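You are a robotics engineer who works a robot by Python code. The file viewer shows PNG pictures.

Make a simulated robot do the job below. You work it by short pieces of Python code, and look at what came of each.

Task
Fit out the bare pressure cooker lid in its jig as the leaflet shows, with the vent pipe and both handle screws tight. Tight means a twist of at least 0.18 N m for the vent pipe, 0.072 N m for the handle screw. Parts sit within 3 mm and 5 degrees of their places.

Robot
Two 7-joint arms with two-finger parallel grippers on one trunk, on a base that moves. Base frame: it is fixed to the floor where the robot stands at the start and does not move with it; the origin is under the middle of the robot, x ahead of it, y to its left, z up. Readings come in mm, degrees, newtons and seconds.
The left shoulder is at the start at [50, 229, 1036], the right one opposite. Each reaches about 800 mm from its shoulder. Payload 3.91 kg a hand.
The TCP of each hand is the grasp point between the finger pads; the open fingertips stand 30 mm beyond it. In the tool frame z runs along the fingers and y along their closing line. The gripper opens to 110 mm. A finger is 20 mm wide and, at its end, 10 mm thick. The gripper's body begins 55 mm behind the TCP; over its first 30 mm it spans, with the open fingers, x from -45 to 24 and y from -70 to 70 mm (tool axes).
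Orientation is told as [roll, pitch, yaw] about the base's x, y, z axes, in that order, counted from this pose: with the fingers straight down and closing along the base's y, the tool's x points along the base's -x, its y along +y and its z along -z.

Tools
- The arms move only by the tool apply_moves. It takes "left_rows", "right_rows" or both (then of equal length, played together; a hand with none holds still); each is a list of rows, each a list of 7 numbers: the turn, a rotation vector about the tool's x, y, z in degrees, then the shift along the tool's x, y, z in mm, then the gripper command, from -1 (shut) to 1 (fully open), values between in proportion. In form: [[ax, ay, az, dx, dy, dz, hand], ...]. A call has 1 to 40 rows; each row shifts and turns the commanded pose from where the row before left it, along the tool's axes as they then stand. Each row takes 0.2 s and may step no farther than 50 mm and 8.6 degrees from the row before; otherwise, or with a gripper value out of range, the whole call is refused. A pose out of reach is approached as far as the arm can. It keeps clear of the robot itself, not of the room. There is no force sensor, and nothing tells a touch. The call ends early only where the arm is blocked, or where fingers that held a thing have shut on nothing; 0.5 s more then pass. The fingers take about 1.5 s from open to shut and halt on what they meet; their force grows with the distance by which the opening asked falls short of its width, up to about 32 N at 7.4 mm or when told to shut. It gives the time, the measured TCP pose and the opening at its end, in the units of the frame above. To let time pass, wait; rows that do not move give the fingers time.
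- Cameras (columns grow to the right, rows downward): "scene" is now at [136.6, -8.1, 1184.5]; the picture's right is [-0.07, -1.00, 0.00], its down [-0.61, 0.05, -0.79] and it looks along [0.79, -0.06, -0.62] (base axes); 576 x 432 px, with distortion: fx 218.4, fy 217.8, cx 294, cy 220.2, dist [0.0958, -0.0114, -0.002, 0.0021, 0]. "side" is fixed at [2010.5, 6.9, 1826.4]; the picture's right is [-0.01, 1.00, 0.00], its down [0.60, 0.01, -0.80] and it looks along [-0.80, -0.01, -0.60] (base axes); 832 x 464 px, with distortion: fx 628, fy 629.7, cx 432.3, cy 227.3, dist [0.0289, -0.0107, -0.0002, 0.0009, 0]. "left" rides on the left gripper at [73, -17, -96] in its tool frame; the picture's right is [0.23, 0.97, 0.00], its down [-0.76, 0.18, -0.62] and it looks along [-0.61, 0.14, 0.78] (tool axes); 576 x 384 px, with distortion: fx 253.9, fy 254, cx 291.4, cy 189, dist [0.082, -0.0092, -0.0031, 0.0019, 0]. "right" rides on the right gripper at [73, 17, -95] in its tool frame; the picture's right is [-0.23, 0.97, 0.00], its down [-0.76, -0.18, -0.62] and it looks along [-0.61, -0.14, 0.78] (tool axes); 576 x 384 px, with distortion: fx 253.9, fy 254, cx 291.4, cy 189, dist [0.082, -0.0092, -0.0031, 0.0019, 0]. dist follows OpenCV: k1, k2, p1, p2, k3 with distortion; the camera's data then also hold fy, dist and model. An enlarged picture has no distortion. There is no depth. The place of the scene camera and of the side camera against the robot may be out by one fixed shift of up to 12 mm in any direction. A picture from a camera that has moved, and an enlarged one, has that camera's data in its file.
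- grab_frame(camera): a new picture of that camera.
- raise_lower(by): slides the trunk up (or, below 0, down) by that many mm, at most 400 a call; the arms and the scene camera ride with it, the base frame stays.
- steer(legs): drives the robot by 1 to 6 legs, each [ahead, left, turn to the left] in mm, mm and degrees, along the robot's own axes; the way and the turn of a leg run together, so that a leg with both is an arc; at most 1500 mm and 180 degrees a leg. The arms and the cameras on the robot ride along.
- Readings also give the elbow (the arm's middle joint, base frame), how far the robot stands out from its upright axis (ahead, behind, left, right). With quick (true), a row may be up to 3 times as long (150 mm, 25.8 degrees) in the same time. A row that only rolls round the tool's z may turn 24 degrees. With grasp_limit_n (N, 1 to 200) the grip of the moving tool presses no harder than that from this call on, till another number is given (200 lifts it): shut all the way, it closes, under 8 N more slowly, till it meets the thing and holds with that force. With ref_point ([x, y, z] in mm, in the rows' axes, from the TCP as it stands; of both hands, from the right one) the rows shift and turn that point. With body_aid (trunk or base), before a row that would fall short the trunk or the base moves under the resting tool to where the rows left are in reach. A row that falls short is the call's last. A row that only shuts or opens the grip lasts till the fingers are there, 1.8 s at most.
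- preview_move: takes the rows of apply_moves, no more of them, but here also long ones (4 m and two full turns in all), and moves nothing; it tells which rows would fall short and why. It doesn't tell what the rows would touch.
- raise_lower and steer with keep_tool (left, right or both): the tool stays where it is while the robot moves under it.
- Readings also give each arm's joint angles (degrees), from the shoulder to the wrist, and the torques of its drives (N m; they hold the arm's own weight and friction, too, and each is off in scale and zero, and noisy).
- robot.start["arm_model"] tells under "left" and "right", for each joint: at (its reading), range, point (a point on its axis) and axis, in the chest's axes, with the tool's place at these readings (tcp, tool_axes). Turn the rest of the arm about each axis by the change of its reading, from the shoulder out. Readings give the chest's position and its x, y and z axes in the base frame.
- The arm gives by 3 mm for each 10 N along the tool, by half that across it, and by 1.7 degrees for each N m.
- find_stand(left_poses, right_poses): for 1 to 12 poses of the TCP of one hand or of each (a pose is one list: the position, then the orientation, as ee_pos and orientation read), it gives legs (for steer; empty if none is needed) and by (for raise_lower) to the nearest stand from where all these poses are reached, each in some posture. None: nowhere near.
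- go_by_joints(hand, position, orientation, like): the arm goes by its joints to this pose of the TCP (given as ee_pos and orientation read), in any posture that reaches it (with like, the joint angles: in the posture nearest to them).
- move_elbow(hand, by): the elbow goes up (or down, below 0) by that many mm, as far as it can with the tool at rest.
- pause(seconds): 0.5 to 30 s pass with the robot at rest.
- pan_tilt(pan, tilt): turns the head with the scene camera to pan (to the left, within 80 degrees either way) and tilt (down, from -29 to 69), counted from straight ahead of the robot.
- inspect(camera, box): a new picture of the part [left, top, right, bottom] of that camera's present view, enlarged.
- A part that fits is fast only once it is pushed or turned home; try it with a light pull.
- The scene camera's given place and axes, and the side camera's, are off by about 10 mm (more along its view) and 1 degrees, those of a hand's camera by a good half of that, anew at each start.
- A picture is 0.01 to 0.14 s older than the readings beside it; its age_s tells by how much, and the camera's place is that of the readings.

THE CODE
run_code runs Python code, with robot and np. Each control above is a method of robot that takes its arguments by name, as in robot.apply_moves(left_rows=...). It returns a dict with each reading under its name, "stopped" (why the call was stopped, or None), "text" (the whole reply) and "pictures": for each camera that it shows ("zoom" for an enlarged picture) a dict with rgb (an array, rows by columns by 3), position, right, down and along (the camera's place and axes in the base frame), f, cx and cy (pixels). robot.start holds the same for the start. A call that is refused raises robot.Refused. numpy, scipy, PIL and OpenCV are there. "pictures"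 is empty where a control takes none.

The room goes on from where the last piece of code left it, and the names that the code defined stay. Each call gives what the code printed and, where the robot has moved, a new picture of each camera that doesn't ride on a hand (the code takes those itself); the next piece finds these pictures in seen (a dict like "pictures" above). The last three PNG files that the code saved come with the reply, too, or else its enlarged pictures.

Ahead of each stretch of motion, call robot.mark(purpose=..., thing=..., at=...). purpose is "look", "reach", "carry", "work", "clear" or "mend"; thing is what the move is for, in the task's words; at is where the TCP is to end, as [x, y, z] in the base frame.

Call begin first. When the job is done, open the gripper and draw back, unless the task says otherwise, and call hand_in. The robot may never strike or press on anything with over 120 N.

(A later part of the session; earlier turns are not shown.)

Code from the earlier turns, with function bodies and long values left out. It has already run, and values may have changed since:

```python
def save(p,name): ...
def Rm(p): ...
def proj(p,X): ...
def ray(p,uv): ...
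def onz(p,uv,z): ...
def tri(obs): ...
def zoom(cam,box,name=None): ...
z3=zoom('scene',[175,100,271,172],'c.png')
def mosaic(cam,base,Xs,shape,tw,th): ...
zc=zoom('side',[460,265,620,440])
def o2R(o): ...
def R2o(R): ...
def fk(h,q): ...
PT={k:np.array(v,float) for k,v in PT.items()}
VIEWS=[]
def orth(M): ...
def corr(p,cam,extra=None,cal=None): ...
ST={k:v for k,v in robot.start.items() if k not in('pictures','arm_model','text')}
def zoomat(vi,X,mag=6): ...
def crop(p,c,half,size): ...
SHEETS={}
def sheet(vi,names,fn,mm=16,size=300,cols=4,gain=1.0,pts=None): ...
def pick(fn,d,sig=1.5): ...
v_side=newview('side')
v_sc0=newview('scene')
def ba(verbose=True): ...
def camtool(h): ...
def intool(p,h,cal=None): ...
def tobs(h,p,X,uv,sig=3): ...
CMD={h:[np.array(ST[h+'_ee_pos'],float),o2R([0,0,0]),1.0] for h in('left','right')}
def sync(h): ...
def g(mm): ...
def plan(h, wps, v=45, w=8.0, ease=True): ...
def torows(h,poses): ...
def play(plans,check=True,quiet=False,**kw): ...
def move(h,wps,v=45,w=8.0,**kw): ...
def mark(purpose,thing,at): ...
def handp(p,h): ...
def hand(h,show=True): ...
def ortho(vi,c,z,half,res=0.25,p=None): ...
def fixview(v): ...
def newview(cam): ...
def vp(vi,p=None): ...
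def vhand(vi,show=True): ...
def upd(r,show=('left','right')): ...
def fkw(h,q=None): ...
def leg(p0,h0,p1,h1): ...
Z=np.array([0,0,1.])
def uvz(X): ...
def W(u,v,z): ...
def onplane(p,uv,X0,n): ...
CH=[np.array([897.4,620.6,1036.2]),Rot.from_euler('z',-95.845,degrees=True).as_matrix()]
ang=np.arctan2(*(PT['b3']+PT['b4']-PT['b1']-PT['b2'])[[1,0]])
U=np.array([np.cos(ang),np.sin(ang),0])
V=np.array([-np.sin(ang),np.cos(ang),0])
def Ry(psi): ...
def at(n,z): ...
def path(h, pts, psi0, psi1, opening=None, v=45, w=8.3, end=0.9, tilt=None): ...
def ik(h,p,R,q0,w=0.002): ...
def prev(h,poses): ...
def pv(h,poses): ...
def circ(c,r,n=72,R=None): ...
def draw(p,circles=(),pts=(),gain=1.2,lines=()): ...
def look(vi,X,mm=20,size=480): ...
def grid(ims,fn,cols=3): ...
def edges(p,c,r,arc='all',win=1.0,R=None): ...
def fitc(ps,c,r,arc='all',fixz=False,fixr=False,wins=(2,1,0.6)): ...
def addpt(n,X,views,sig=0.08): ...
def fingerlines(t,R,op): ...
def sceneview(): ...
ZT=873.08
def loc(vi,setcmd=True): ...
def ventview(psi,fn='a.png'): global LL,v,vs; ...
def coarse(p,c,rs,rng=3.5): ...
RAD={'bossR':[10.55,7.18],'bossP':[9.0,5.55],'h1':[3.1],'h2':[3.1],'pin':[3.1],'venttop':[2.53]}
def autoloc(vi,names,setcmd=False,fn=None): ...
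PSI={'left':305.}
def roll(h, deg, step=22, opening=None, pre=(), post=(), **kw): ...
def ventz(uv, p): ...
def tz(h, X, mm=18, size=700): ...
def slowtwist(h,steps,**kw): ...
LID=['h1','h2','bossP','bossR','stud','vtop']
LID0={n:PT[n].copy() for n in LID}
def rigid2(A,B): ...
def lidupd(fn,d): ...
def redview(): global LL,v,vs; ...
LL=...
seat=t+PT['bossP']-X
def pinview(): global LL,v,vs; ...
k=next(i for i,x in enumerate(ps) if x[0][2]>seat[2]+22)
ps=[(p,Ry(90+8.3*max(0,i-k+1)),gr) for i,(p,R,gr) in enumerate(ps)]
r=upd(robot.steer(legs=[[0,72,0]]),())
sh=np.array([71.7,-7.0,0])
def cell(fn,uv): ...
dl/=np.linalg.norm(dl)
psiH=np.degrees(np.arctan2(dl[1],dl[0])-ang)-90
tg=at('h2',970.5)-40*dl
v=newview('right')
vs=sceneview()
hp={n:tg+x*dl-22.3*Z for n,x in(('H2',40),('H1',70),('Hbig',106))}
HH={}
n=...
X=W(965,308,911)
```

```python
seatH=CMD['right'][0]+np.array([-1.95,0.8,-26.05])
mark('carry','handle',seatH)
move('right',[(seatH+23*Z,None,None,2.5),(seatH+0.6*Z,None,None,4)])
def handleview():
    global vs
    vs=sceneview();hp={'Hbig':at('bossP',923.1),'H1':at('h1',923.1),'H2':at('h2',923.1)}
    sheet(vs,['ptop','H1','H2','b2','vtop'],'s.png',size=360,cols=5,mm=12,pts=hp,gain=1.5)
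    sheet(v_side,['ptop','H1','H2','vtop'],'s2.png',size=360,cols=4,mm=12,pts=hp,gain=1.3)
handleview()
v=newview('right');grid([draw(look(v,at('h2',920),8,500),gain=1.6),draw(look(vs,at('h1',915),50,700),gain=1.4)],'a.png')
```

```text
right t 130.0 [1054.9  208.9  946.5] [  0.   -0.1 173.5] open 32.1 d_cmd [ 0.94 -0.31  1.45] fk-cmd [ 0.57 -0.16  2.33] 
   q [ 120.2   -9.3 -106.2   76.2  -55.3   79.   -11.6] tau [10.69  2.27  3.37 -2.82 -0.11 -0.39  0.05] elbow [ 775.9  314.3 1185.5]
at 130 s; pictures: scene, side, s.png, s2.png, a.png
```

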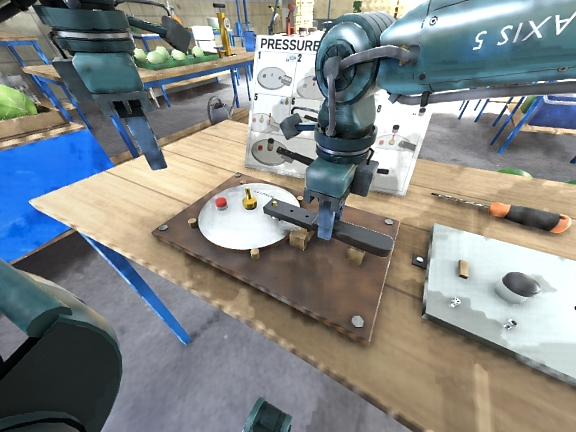

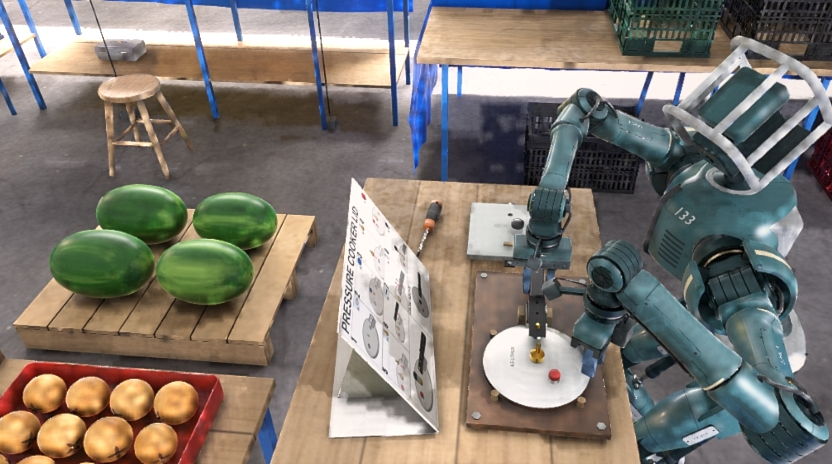

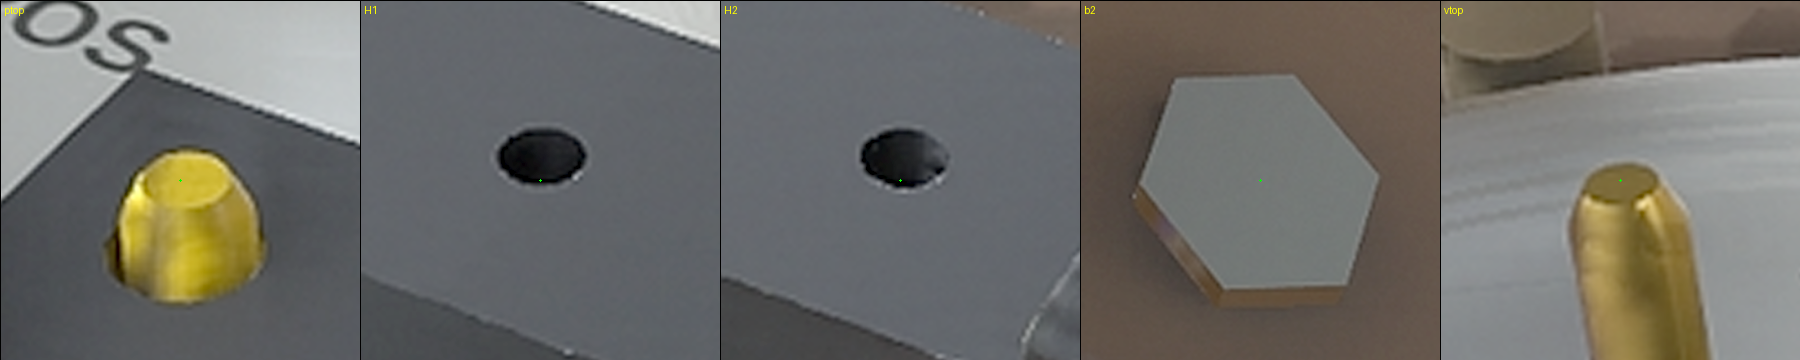

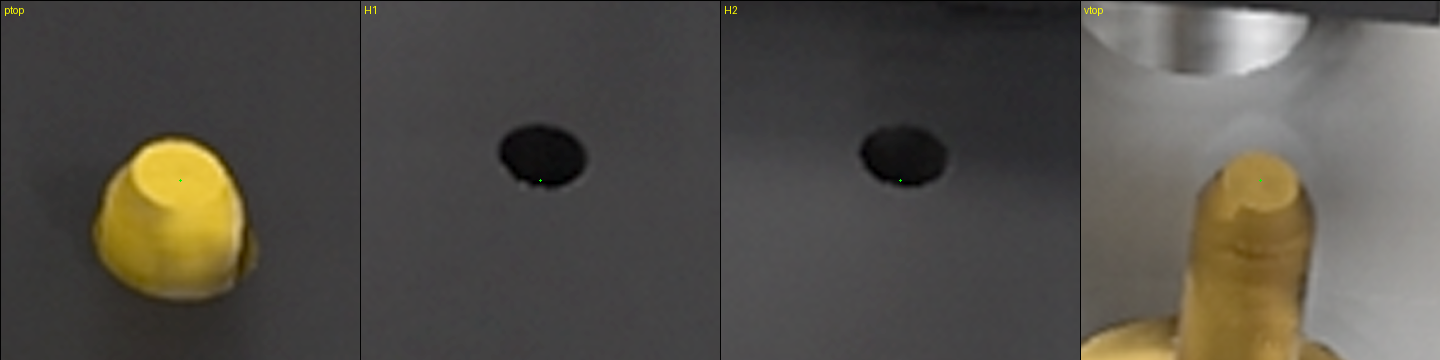

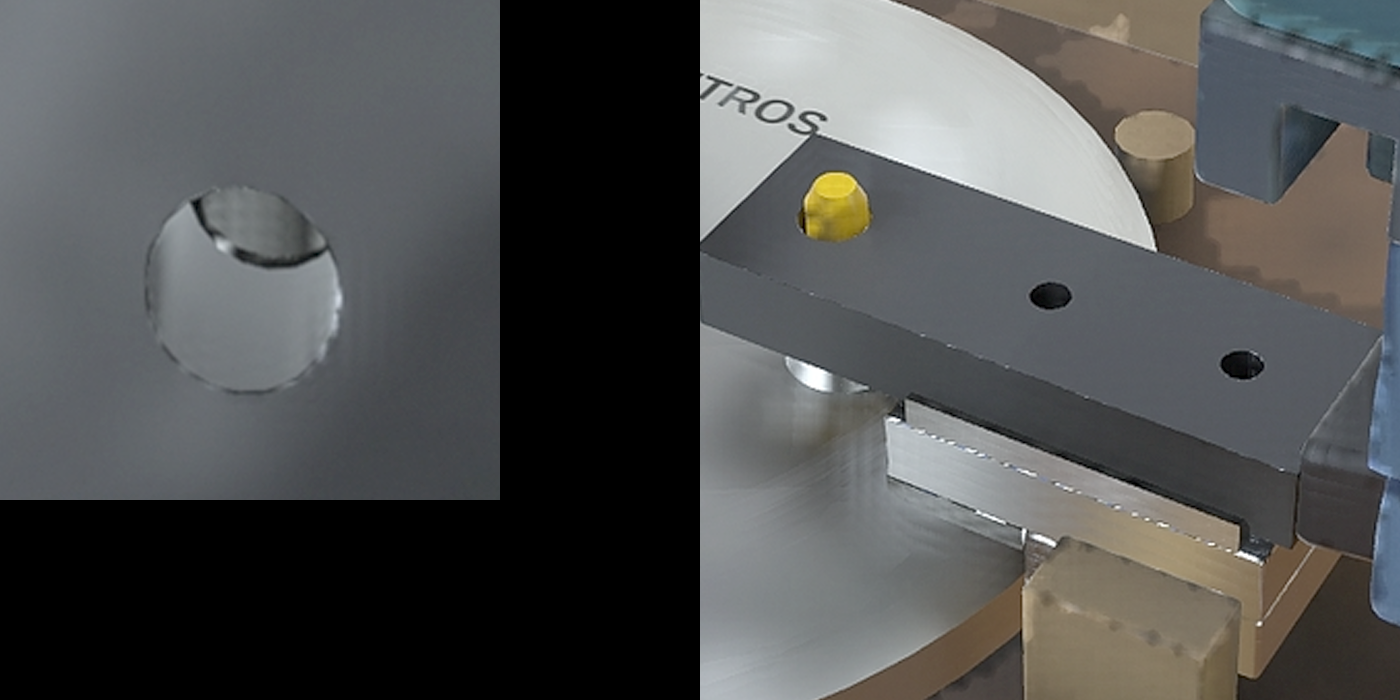

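```python
pick('s.png',{'b2':(1260,181.5),'vtop':(1622,183)});PT['vtop'][2]=942.1;LID0['vtop'][2]=942.1;loc(vs)
for n,a,b,m in[('H1',(542,156.5),(543,156.5),'h1'),('H2',(905,159),(904,156),'h2')]:
    HH[n],e=tri([cell('s.png',a),cell('s2.png',b)]);print(n,HH[n],e,PT[m]-HH[n])
nv=np.cross(Z,dl);c0=at('h2',0)-14*dl+16*nv;c1=at('bossP',0)+14*dl+16*nv
q=look(vs,at('h1',915),55,900);q2=look(v_side,at('bossP',915)+14*dl,26,900)
grid([draw(q,lines=[(c0+z*Z,c1+z*Z) for z in(911.1,925.1)],gain=1.4),draw(q2,lines=[(c1+z*Z,c1-32*nv+z*Z) for z in(911.1,925.1)],gain=1.3)],'a.png')
```

```text
e [-0.07 -0.2   0.26 -0.   -0.04 -0.02] res [ 0.05 -0.04 -0.05  0.03]
H1 [1125.31  200.66  925.24] [0.01, 0.01] [  0.07   0.   -14.15]
H2 [1095.47  204.05  925.17] [0.03, 0.03] [  0.19  -0.07 -14.05]
at 130 s; pictures: a.png
```

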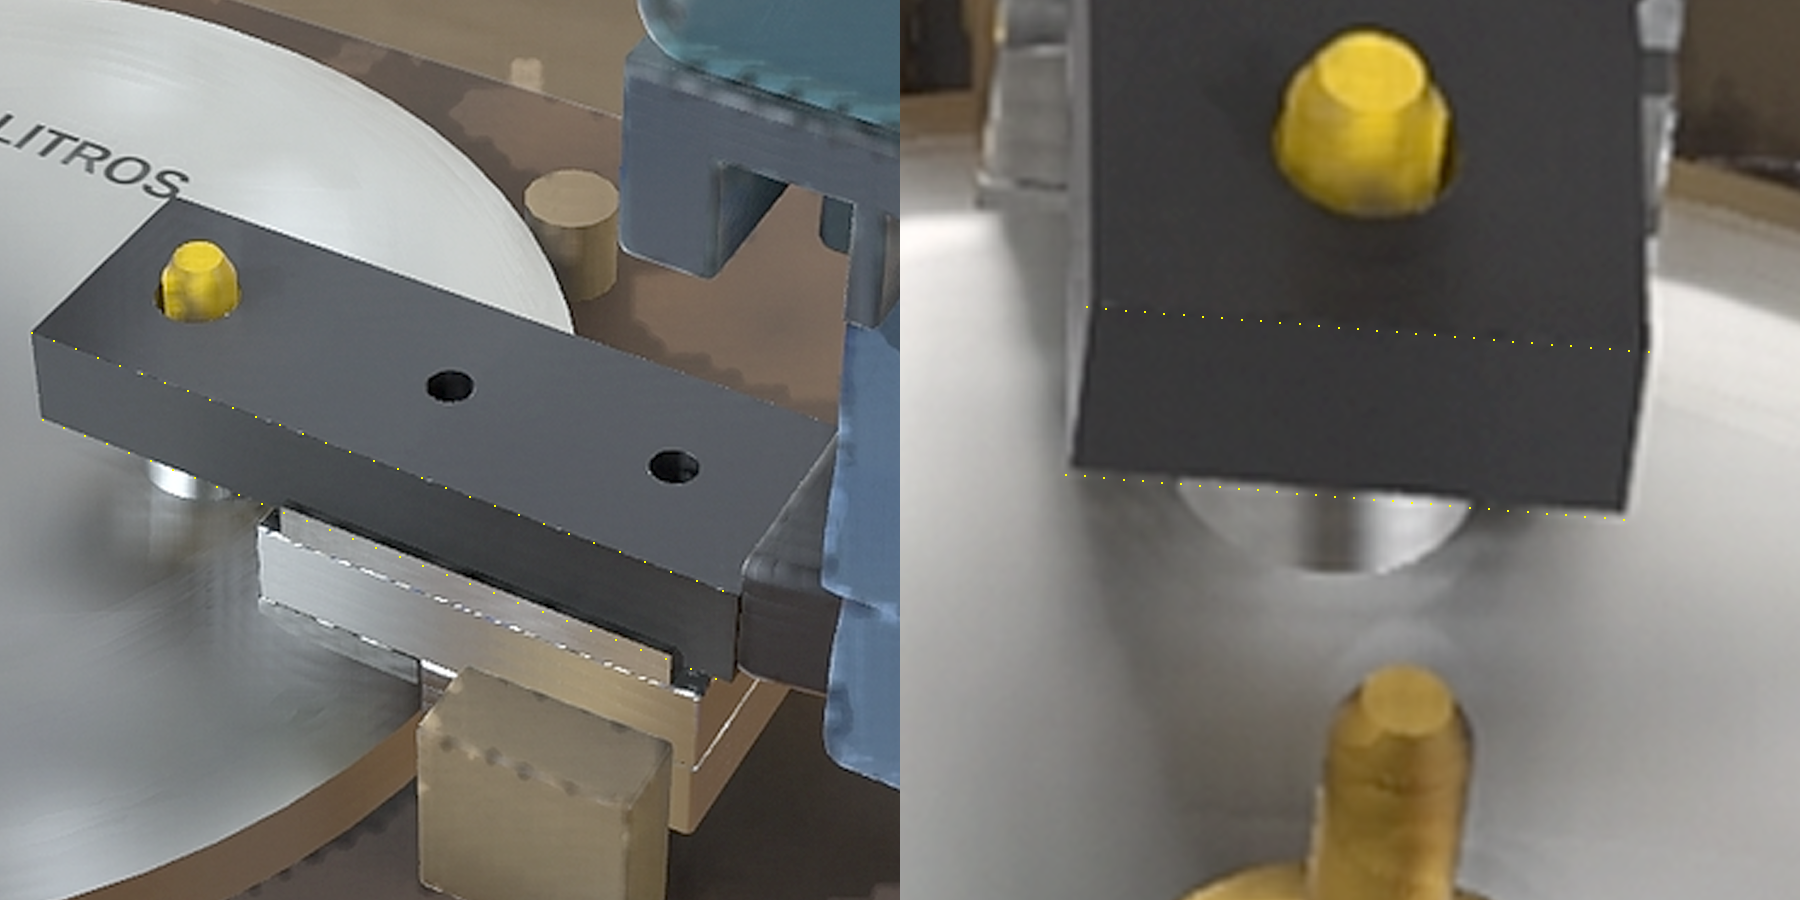

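```python
ZTAB=ZT-14
Ls={n:[look(vv,PT[n]-5*Z,10,450) for vv in(v_side,vs)] for n in('screwA','screwB')}
park=W(560,330,1040)
mark('clear','handle',park)
move('right',[(seatH+1.6*Z,None,None),(None,None,46)],quiet=True)
pr=path('right',[seatH+45*Z,seatH+75*Z-50*U,park],psiH,-90)
pl=path('left',[at('screwB',985)+50*U+10*V,at('screwB',950),at('screwB',923)],PSI['left'],265,20)
pl=[tuple(CMD['left'])]*5+pl
print(len(pr),len(pl),[round(float(uvz(a[0])[0]-uvz(pr[min(i,len(pr)-1)][0])[0])) for i,a in enumerate(pl)])
mark('reach','handle screw',at('screwB',911.5))
play({'right':pr,'left':pl});PSI['left']=265
v=newview('left');save(VIEWS[v]['p'],'b.png')
sheet(v,['screwB','screwA','tray_fl','tray_fr'],'s3.png',size=400,cols=4,gain=1.2,mm=10)
grid([draw(q,[(PT[n],3.9),(PT[n]-1*Z,4.75),(PT[n]-4*Z,4.75),(at(n,ZT),2.5)]) for n in Ls for q in Ls[n]],'a.png',4)
```

```text
17 21 [263, 263, 272, 301, 340, 372, 396, 412, 419, 420, 419, 415, 404, 388, 365, 339, 316, 294, 280, 280, 280]
right t 135.3 [ 589.7  274.5 1040.1] [  0.    0.1 174.4] open 46.1 d_cmd [0.29 0.47 0.1 ] fk-cmd [0.99 0.34 0.27] 
   q [ 137.3   67.8 -110.2  106.7  -66.1  107.8  -50.7] tau [ 7.75 -6.81  4.22 -1.6   0.01 -0.14  0.04] elbow [ 449.6  518.5 1132. ]
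left t 135.3 [868.  244.1 921.9] [ -0.2   0.3 169.7] open 21.5 d_cmd [-0.34 -0.58 -1.1 ] fk-cmd [-0.74  0.3  -1.44] 
   q [ 133.1   -3.9 -121.8   93.8  -42.3   62.3  157.8] tau [ 9.79  6.15  2.81 -4.55 -0.03 -0.02 -0.03] elbow [1132.3  311.9 1235.6]
at 135 s; pictures: scene, side, b.png, s3.png, a.png
```

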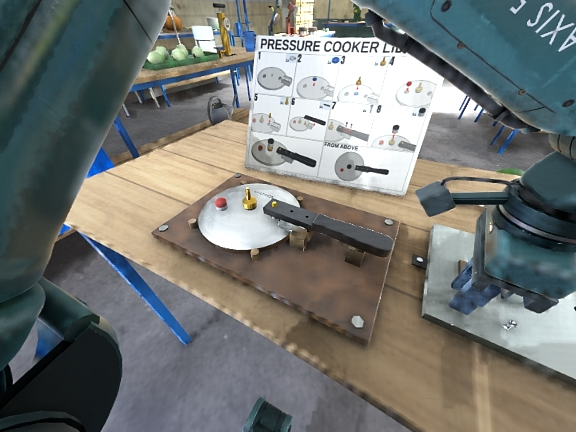

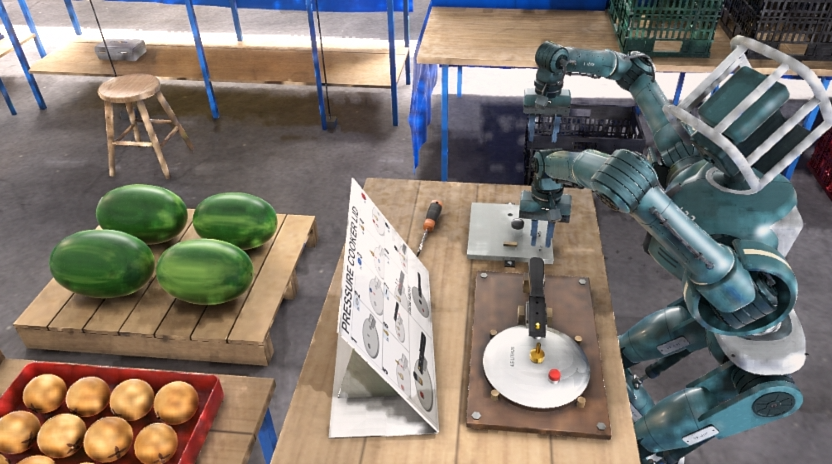

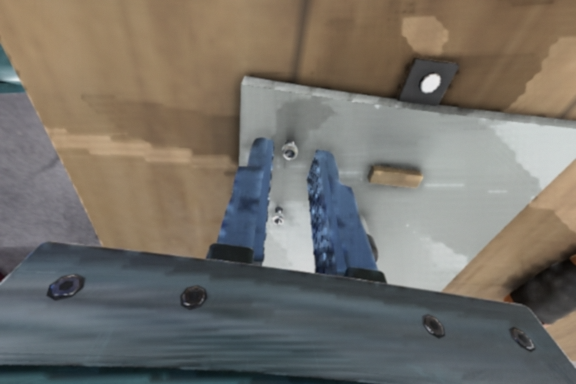

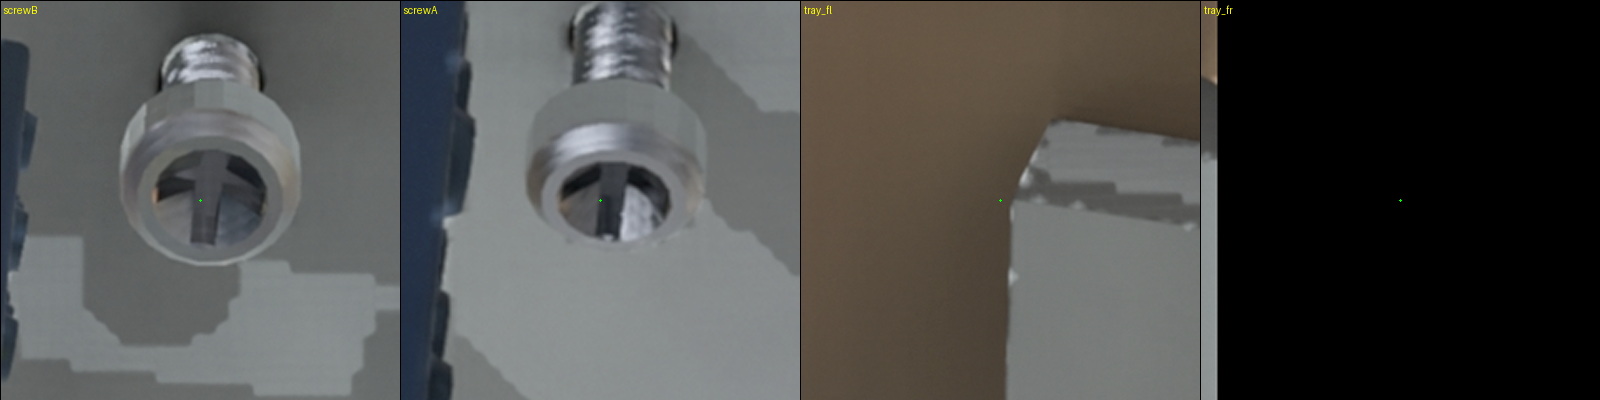

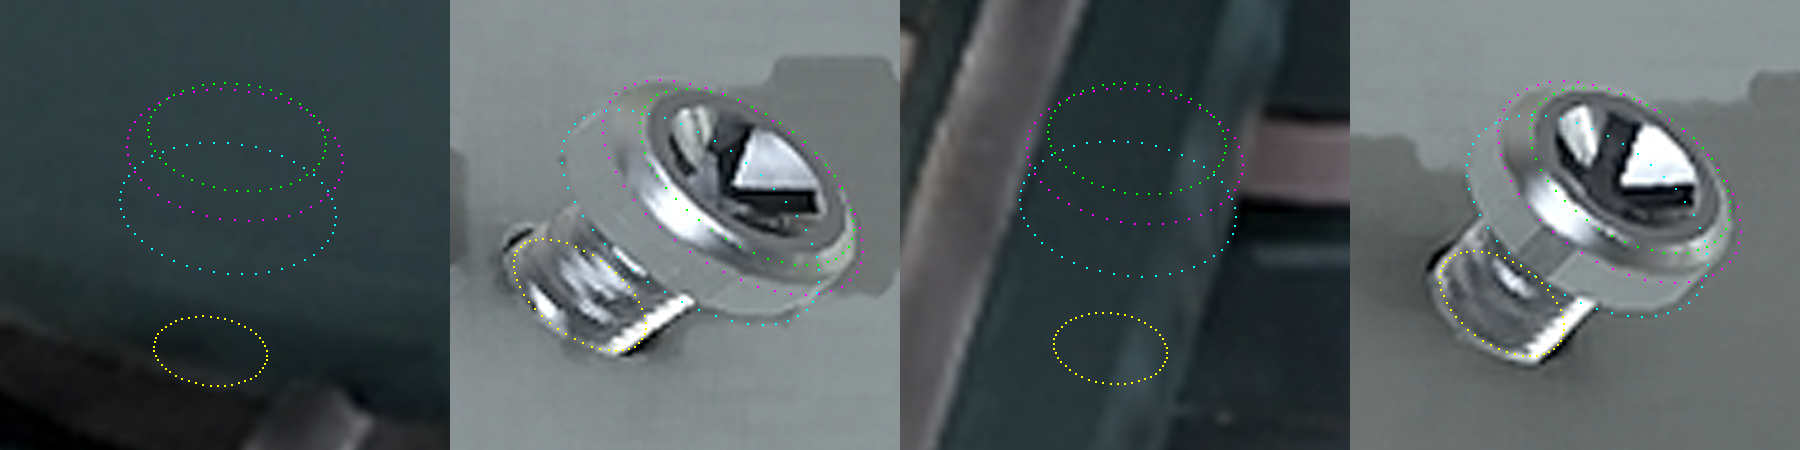

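```python
def fixR(h,R=None):
    Rs=[o2R(ST[h+'_orientation']),fkw(h)[1]]+([R] if R is not None else [])
    Rn=orth(np.mean(Rs,0));print('R',[R2o(x) for x in Rs],'cmd',R2o(CMD[h][1]))
    tip=CMD[h][0]+30*CMD[h][1][:,2];CMD[h][1]=Rn;CMD[h][0]=tip-30*Rn[:,2]
pick('s3.png',{'screwB':(210,200),'screwA':(614,202),'tray_fl':(1012,201)});t,R=loc(v);fixR('left',R)
vs=sceneview()
hp={'H1':at('h1',925.15),'H2':at('h2',925.15)}
for n in hp:
    qs=[look(vv,hp[n],8,400) for vv in(v_side,)];c,r=fitc(qs,hp[n],2.9,fixz=True,wins=(1,.6));PT[n]=c;RAD[n]=[2.9];print(n,c-hp[n])
RAD['ptop']=[2.97];RAD['vtop']=[2.53]
PT['ptop']=fitc([look(v_side,PT['ptop'],8,400)],[1160.54,196.33,931.15],2.97,fixz=True,fixr=True,wins=(.8,.5))[0]
mark('reach','handle screw',at('screwB',910.2))
play({'left':path('left',[at('screwB',910.2)],265,265)},quiet=True)
move('left',[(None,None,0)],grasp_limit_n=22)
pt=tz('left',[0,0,28],10,600)
grid([draw(pt,[([0,0,25.05],2.85),([0,0,25.05],3.55),([0,0,29.05],4.5),([0,0,37.1],2.5)])],'a.png')
```

```text
e [-0.49  0.    0.04  0.02 -0.04  0.02] res [ 0.72  0.31 -0.56 -0.31 -0.25 -0.  ]
left seen at [867.98 243.75 921.79] [ -0.31   0.43 169.76] d_cmd [-0.36 -0.93 -1.21]
R [array([ -0.2,   0.3, 169.7]), array([ -0.2 ,   0.17, 169.72]), array([ -0.31,   0.43, 169.76])] cmd [  0.     0.   169.42]
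fit [1125.19  200.57  925.15    2.91] n 74 med 0.036
H1 [-0.2 -0.1  0. ]
fit [1095.64  203.91  925.15    2.9 ] n 72 med 0.037
H2 [-0.02 -0.07  0.  ]
fit [1160.56  196.31  931.15    2.97] n 66 med 0.076
left t 136.9 [868.2 244.  910.8] [  0.1  -0.3 169.2] open 7.8 d_cmd [-0.14 -0.68  0.6 ] fk-cmd [0.04 1.17 0.44] 
   q [ 132.4   -4.  -122.5   95.   -43.4   60.2  158. ] tau [ 9.49  5.07  2.72 -4.73  0.05  0.01  0.  ] elbow [1130.8  310.8 1235.9]
at 137 s; pictures: scene, side, a.png
```

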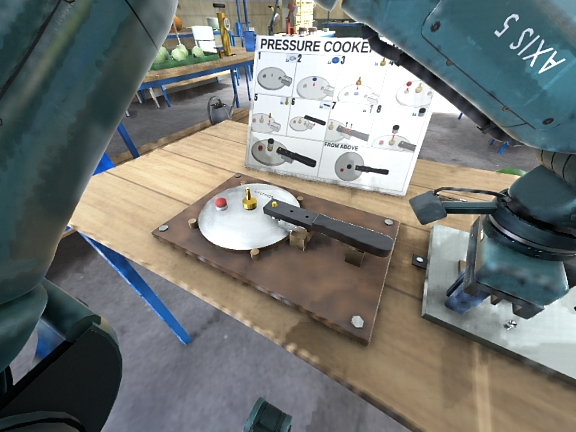

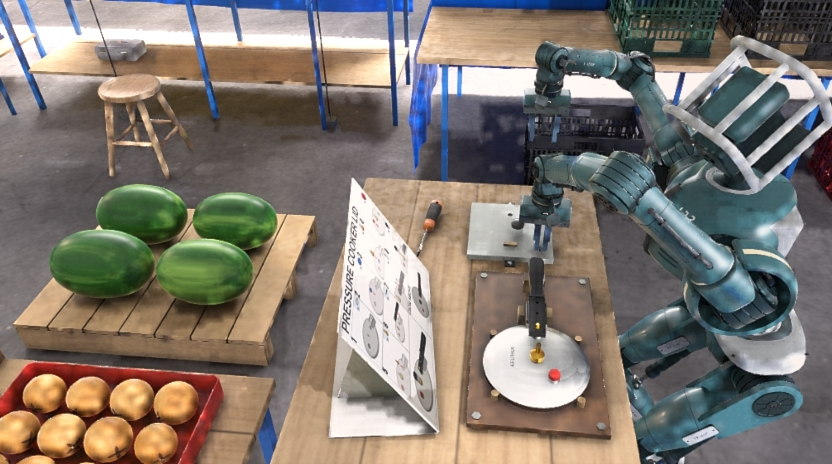

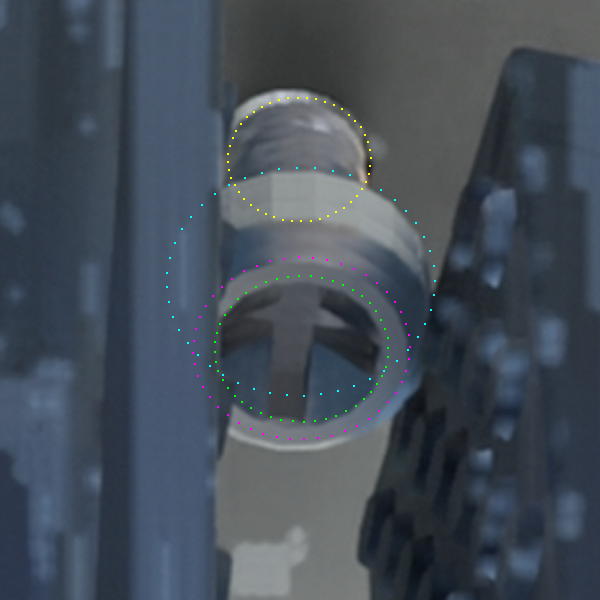

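```python
mark('carry','handle screw',at('H1',960))
play({'left':path('left',[at('screwB',940),at('screwB',1000)+45*U,at('H1',1003)-22*U,at('H1',980)],265,280)});PSI['left']=280
v=newview('left');save(VIEWS[v]['p'],'b.png');vs=sceneview()
t,R=autoloc(v,['ptop'],fn='s.png')
def screwview(n,t,R,fn='a.png'):
    global LL
    LL=[look(vv,PT[n]+9*Z,17,640) for vv in(v,v_side,vs)]
    grid([draw(q,[(PT[n],2.9),(t+R@[0,0,49],2.5),(t+R@[0,0,29],4.5),(t+R@[0,0,25],3.55)],gain=1.4) for q in LL],fn)
screwview('H1',t,R)
```

```text
left t 139.7 [1126.5  199.   980. ] [  -0.1   -0.3 -175.7] open 7.8 d_cmd [ 1.31 -1.57  0.  ] fk-cmd [ 0.73  0.15 -0.98] 
   q [ 143.2   42.1 -130.3  112.8  -55.1   77.7  153.1] tau [ 8.7  -3.42  3.38 -3.79  0.   -0.03 -0.02] elbow [1370.4  366.3 1219.1]
fit [1160.72  195.1   931.15    3.03] n 68 med 0.01
e [-1.04 -0.21  0.03  0.01 -0.04 -0.02] res [-0.21 -0.04]
left seen at [1125.97  199.78  979.37] [  -0.1    -0.31 -175.78] d_cmd [ 0.79 -0.79 -0.63]
at 140 s; pictures: scene, side, b.png, s.png, a.png
```

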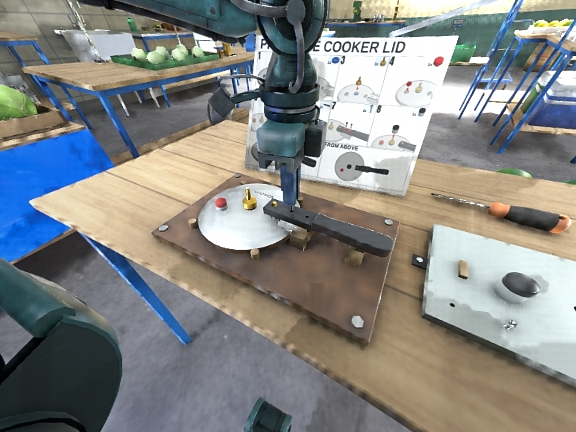

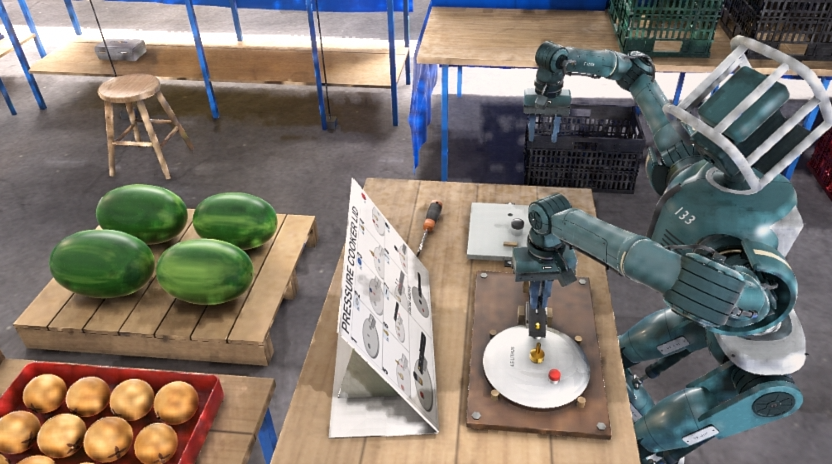

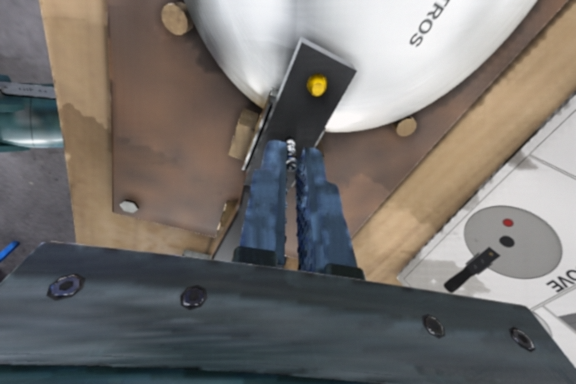

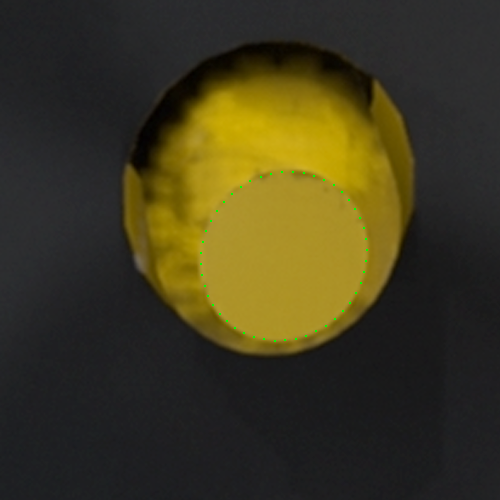

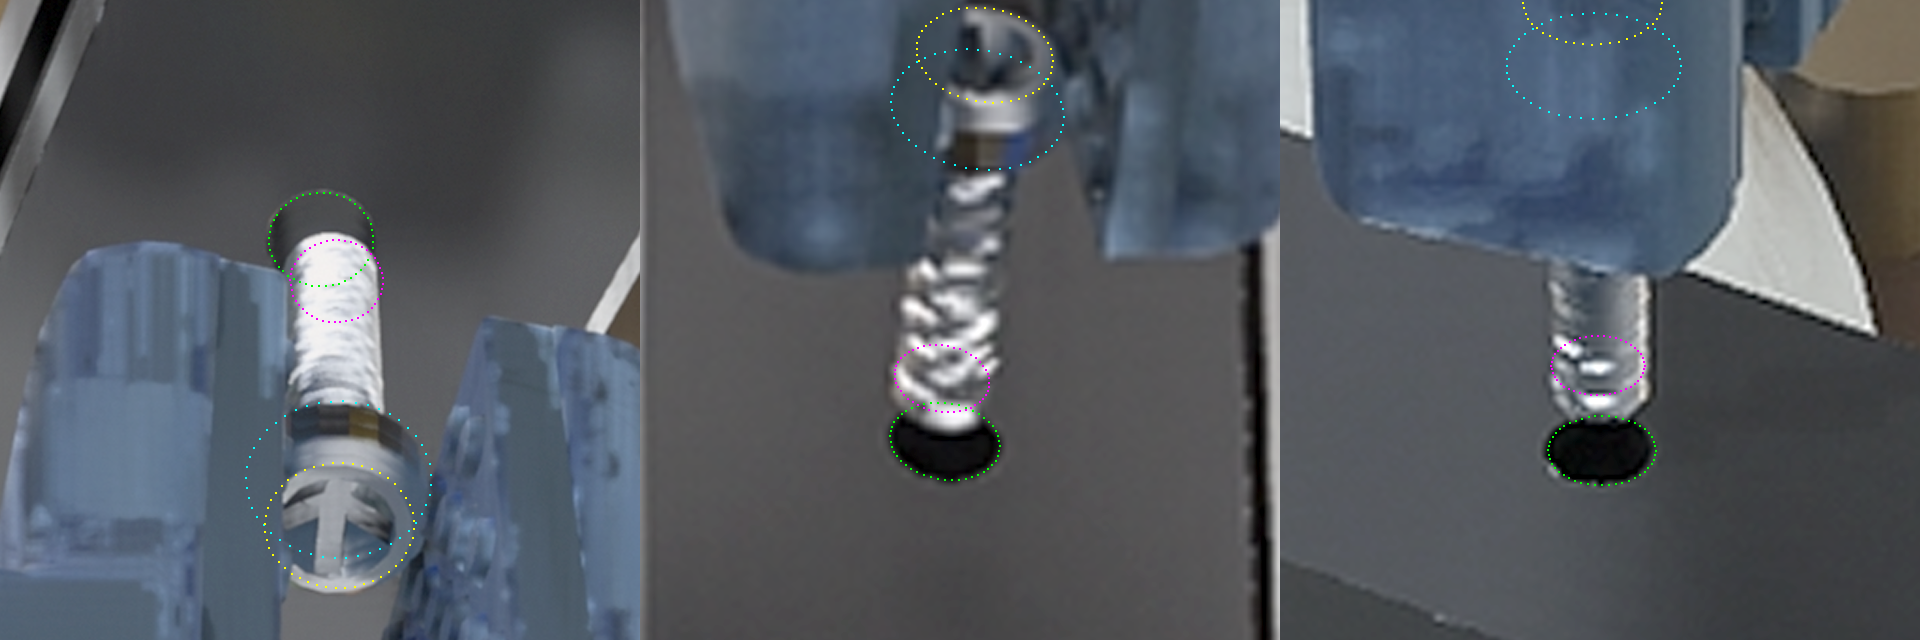

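```python
tipo=t+R@[0,-0.15,45]
CMD['left'][0]=np.r_[tipo[:2],t[2]]
mark('carry','handle screw',at('H1',958))
move('left',[(at('H1',978.3),None,None,2),(at('H1',974),None,None,2.2),(at('H1',963),None,None,4),(at('H1',959.5),None,None,1.8)])
def screwstate(n,names,fn='a.png',ref=None):
    global v,vs,LL,t,R
    v=newview('left');vs=sceneview()
    t,R=autoloc(v,names) if names else vhand(v)
    LL=[tz('left',[0,0,30],11,600),look(v_side,PT[n]+5*Z,14,600),look(vs,PT[n]+5*Z,14,600)]
    ims=[draw(LL[0],[([0,0,25.05],3.55),([0,0,29.05],4.5)],gain=1.3)]+[draw(q,[(PT[n],4.5),(PT[n]+4*Z,3.55)],gain=1.4) for q in LL[1:]]
    if fn: grid(ims,fn)
    return ims
screwstate('H1',['ptop'])
```

```text
left t 141.6 [1125.9  199.4  960. ] [   0.    -0.3 -175.7] open 7.8 d_cmd [ 0.71 -1.17  0.5 ] fk-cmd [-0.42  0.15 -0.24] 
   q [ 141.4   42.1 -131.3  114.4  -57.3   74.9  154.3] tau [ 8.06 -3.14  3.42 -3.74  0.03 -0.03  0.02] elbow [1370.8  361.2 1216.9]
fit [1160.68  195.66  931.15    3.04] n 72 med 0.022
e [-0.58 -0.09  0.04  0.   -0.02 -0.01] res [-0.12 -0.02]
left seen at [1125.37  200.38  959.48] [  -0.08   -0.14 -175.78] d_cmd [ 0.18 -0.19 -0.02]
at 142 s; pictures: scene, side, a.png
```

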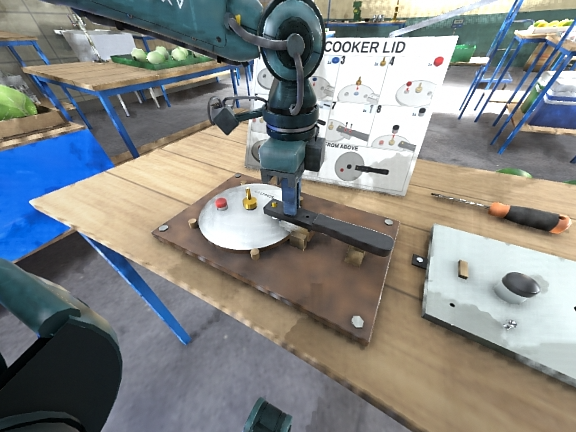

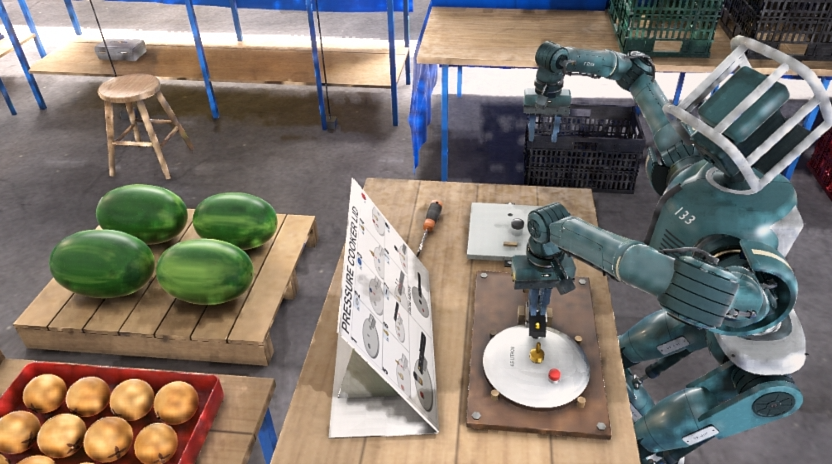

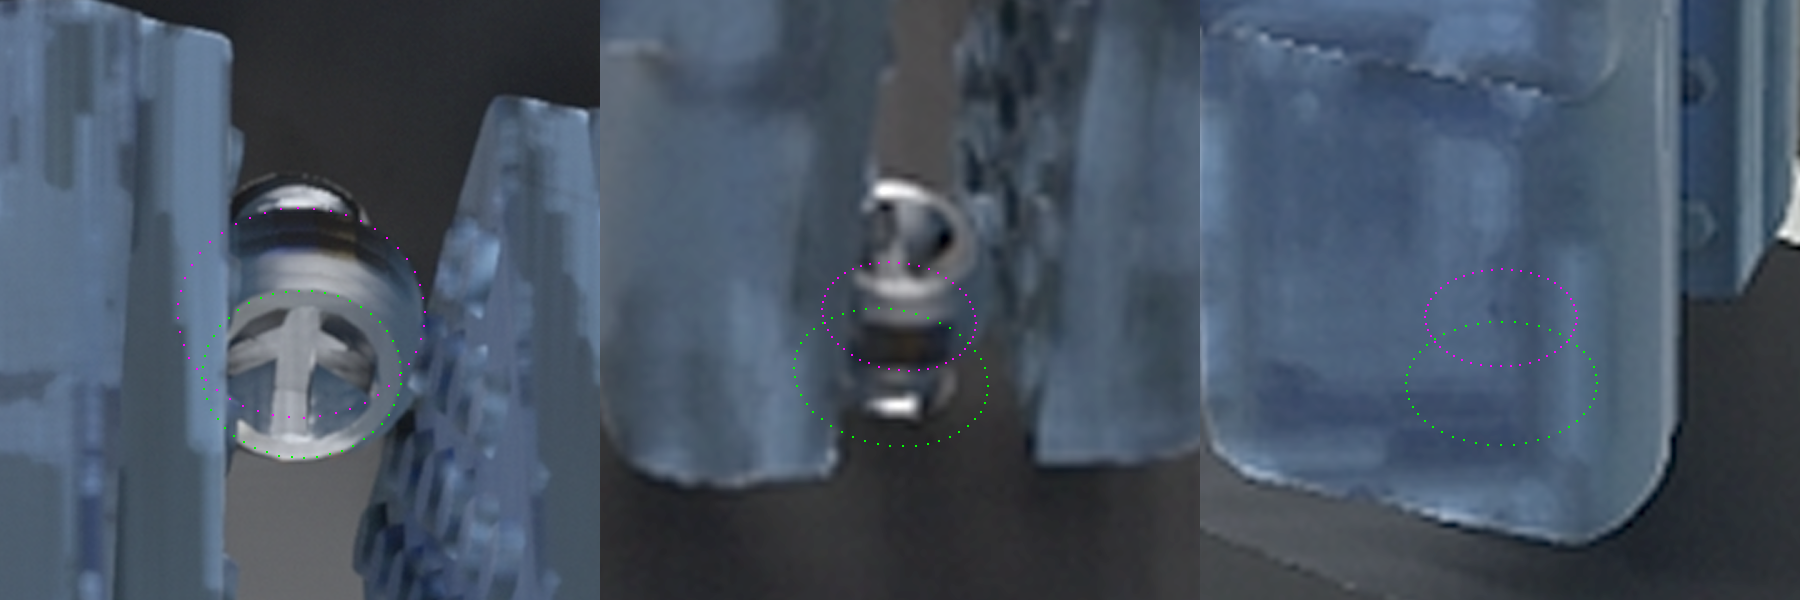

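```python
CMD['left'][0]=CMD['left'][0]+[0.12,-0.1,0]
mark('work','handle screw',at('H1',955.8))
move('left',[(at('H1',955.7),None,None,1.3)])
i1=screwstate('H1',['ptop'],None)
roll('left',190,step=23.8)
i2=screwstate('H1',['H2'],None)
grid(i1+i2,'a.png');print(PSI)
```

```text
left t 142.4 [1124.8  199.3  958.3] [   0.    -0.3 -175.7] open 7.8 d_cmd [-0.39 -1.27  2.6 ] fk-cmd [-0.3   0.11  1.64] 
   q [ 141.2   42.1 -131.4  114.5  -57.5   74.7  154.4] tau [ 6.7  -3.4   2.78 -2.65 -0.08 -0.33  0.04] elbow [1373.2  361.3 1217.1]
fit [1160.12  195.8   931.15    3.04] n 69 med 0.022
e [-0.29 -0.48 -0.12  0.02 -0.01 -0.01] res [-0.06 -0.1 ]
left seen at [1125.17  200.15  957.73] [   0.02   -0.15 -175.72] d_cmd [-0.02 -0.41  2.03]
left t 144.6 [1124.4  199.5  957.8] [-0.3  0.3 -5.9] open 7.8 d_cmd [-0.79 -1.07  2.1 ] fk-cmd [-0.29  0.38  2.39] 
   q [ 120.4   50.1 -104.9  114.8  -69.2   89.8  -27.8] tau [ 7.19 -2.97  2.93 -1.86  0.13  0.41 -0.03] elbow [1395.   329.9 1142.6]
fit [1095.39  202.99  925.15    3.  ] n 72 med 0.079
e [ 0.78  0.31  0.04 -0.01  0.03  0.01] res [0.16 0.06]
left seen at [1124.92  200.36  957.85] [-0.38  0.24 -5.88] d_cmd [-0.27 -0.21  2.15]
{'left': 90}
at 145 s; pictures: scene, side, a.png
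```

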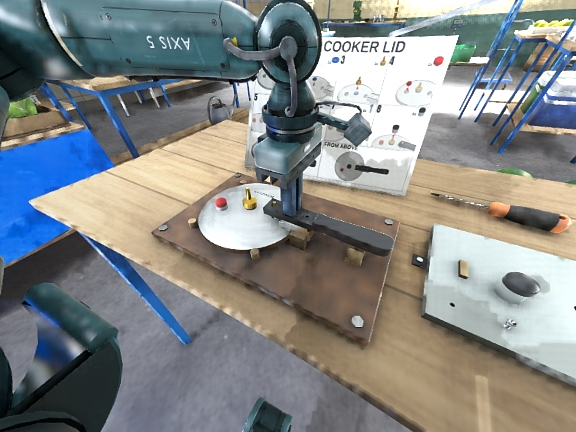

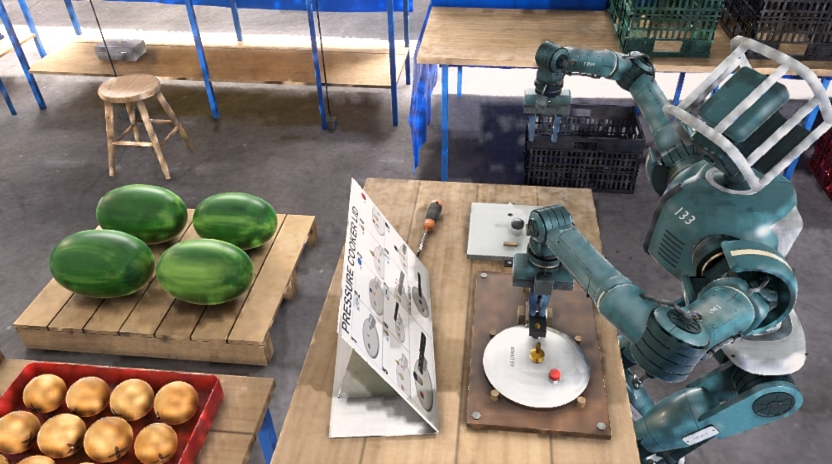

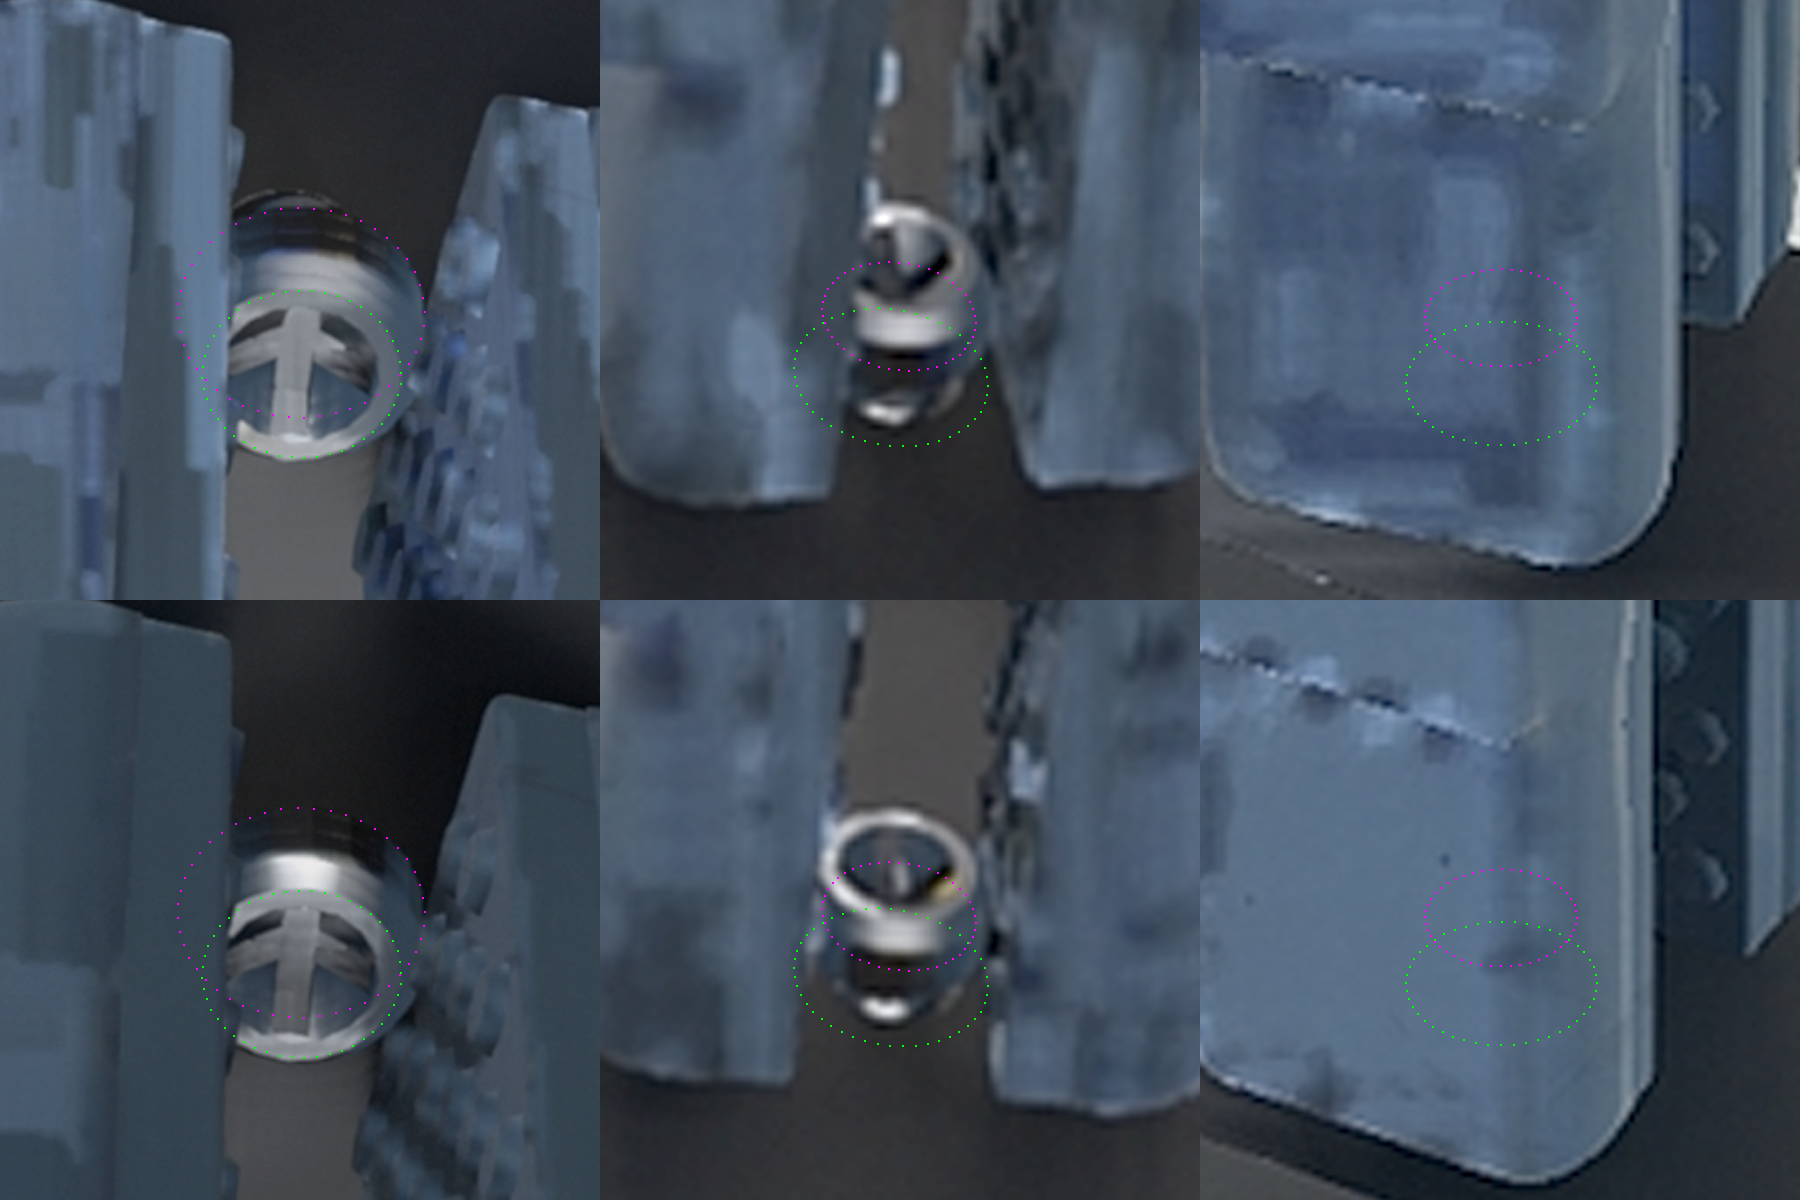

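```python
q=look(vs,PT['H2']-10*dl,24,800);c0=PT['H2']-15*dl
grid([draw(q,[(PT['H2'],2.9)],lines=[(c0+16*nv+z*Z,c0-16*nv+z*Z) for z in(0,4)]+[(c0+16*nv-14*Z,c0+16*nv+4*Z)],gain=1.5),draw(look(v,PT['H2']-10*dl,24,800),[(PT['H2'],2.9)],lines=[(c0+16*nv+z*Z,c0-16*nv+z*Z) for z in(0,4)],gain=1.5)],'b.png')
roll('left',135,step=23.8)
screwstate('H1',['ptop','H2']);print(PSI)
```

```text
left t 146.2 [1124.3  199.3  955.7] [   0.1   -0.4 -141.1] open 7.7 d_cmd [-0.89 -1.27  0.  ] fk-cmd [-0.29  0.5   1.31] 
   q [ 111.6   51.1  -94.5  114.8  -72.6   95.1 -161.3] tau [ 7.54 -2.89  3.62 -1.81  0.25  0.13 -0.01] elbow [1401.7  322.9 1110. ]
fit [1160.22  195.46  931.15    3.01] n 72 med 0.004
fit [1095.3   203.11  925.15    2.9 ] n 64 med 0.03
e [-0.2  -0.62 -0.43  0.02 -0.01 -0.01] res [ 0.07 -0.25 -0.11  0.13]
left seen at [1125.04  199.9   955.8 ] [  -0.06   -0.35 -141.08] d_cmd [-0.15 -0.67  0.1 ]
{'left': -45}
at 146 s; pictures: scene, side, b.png, a.png
```

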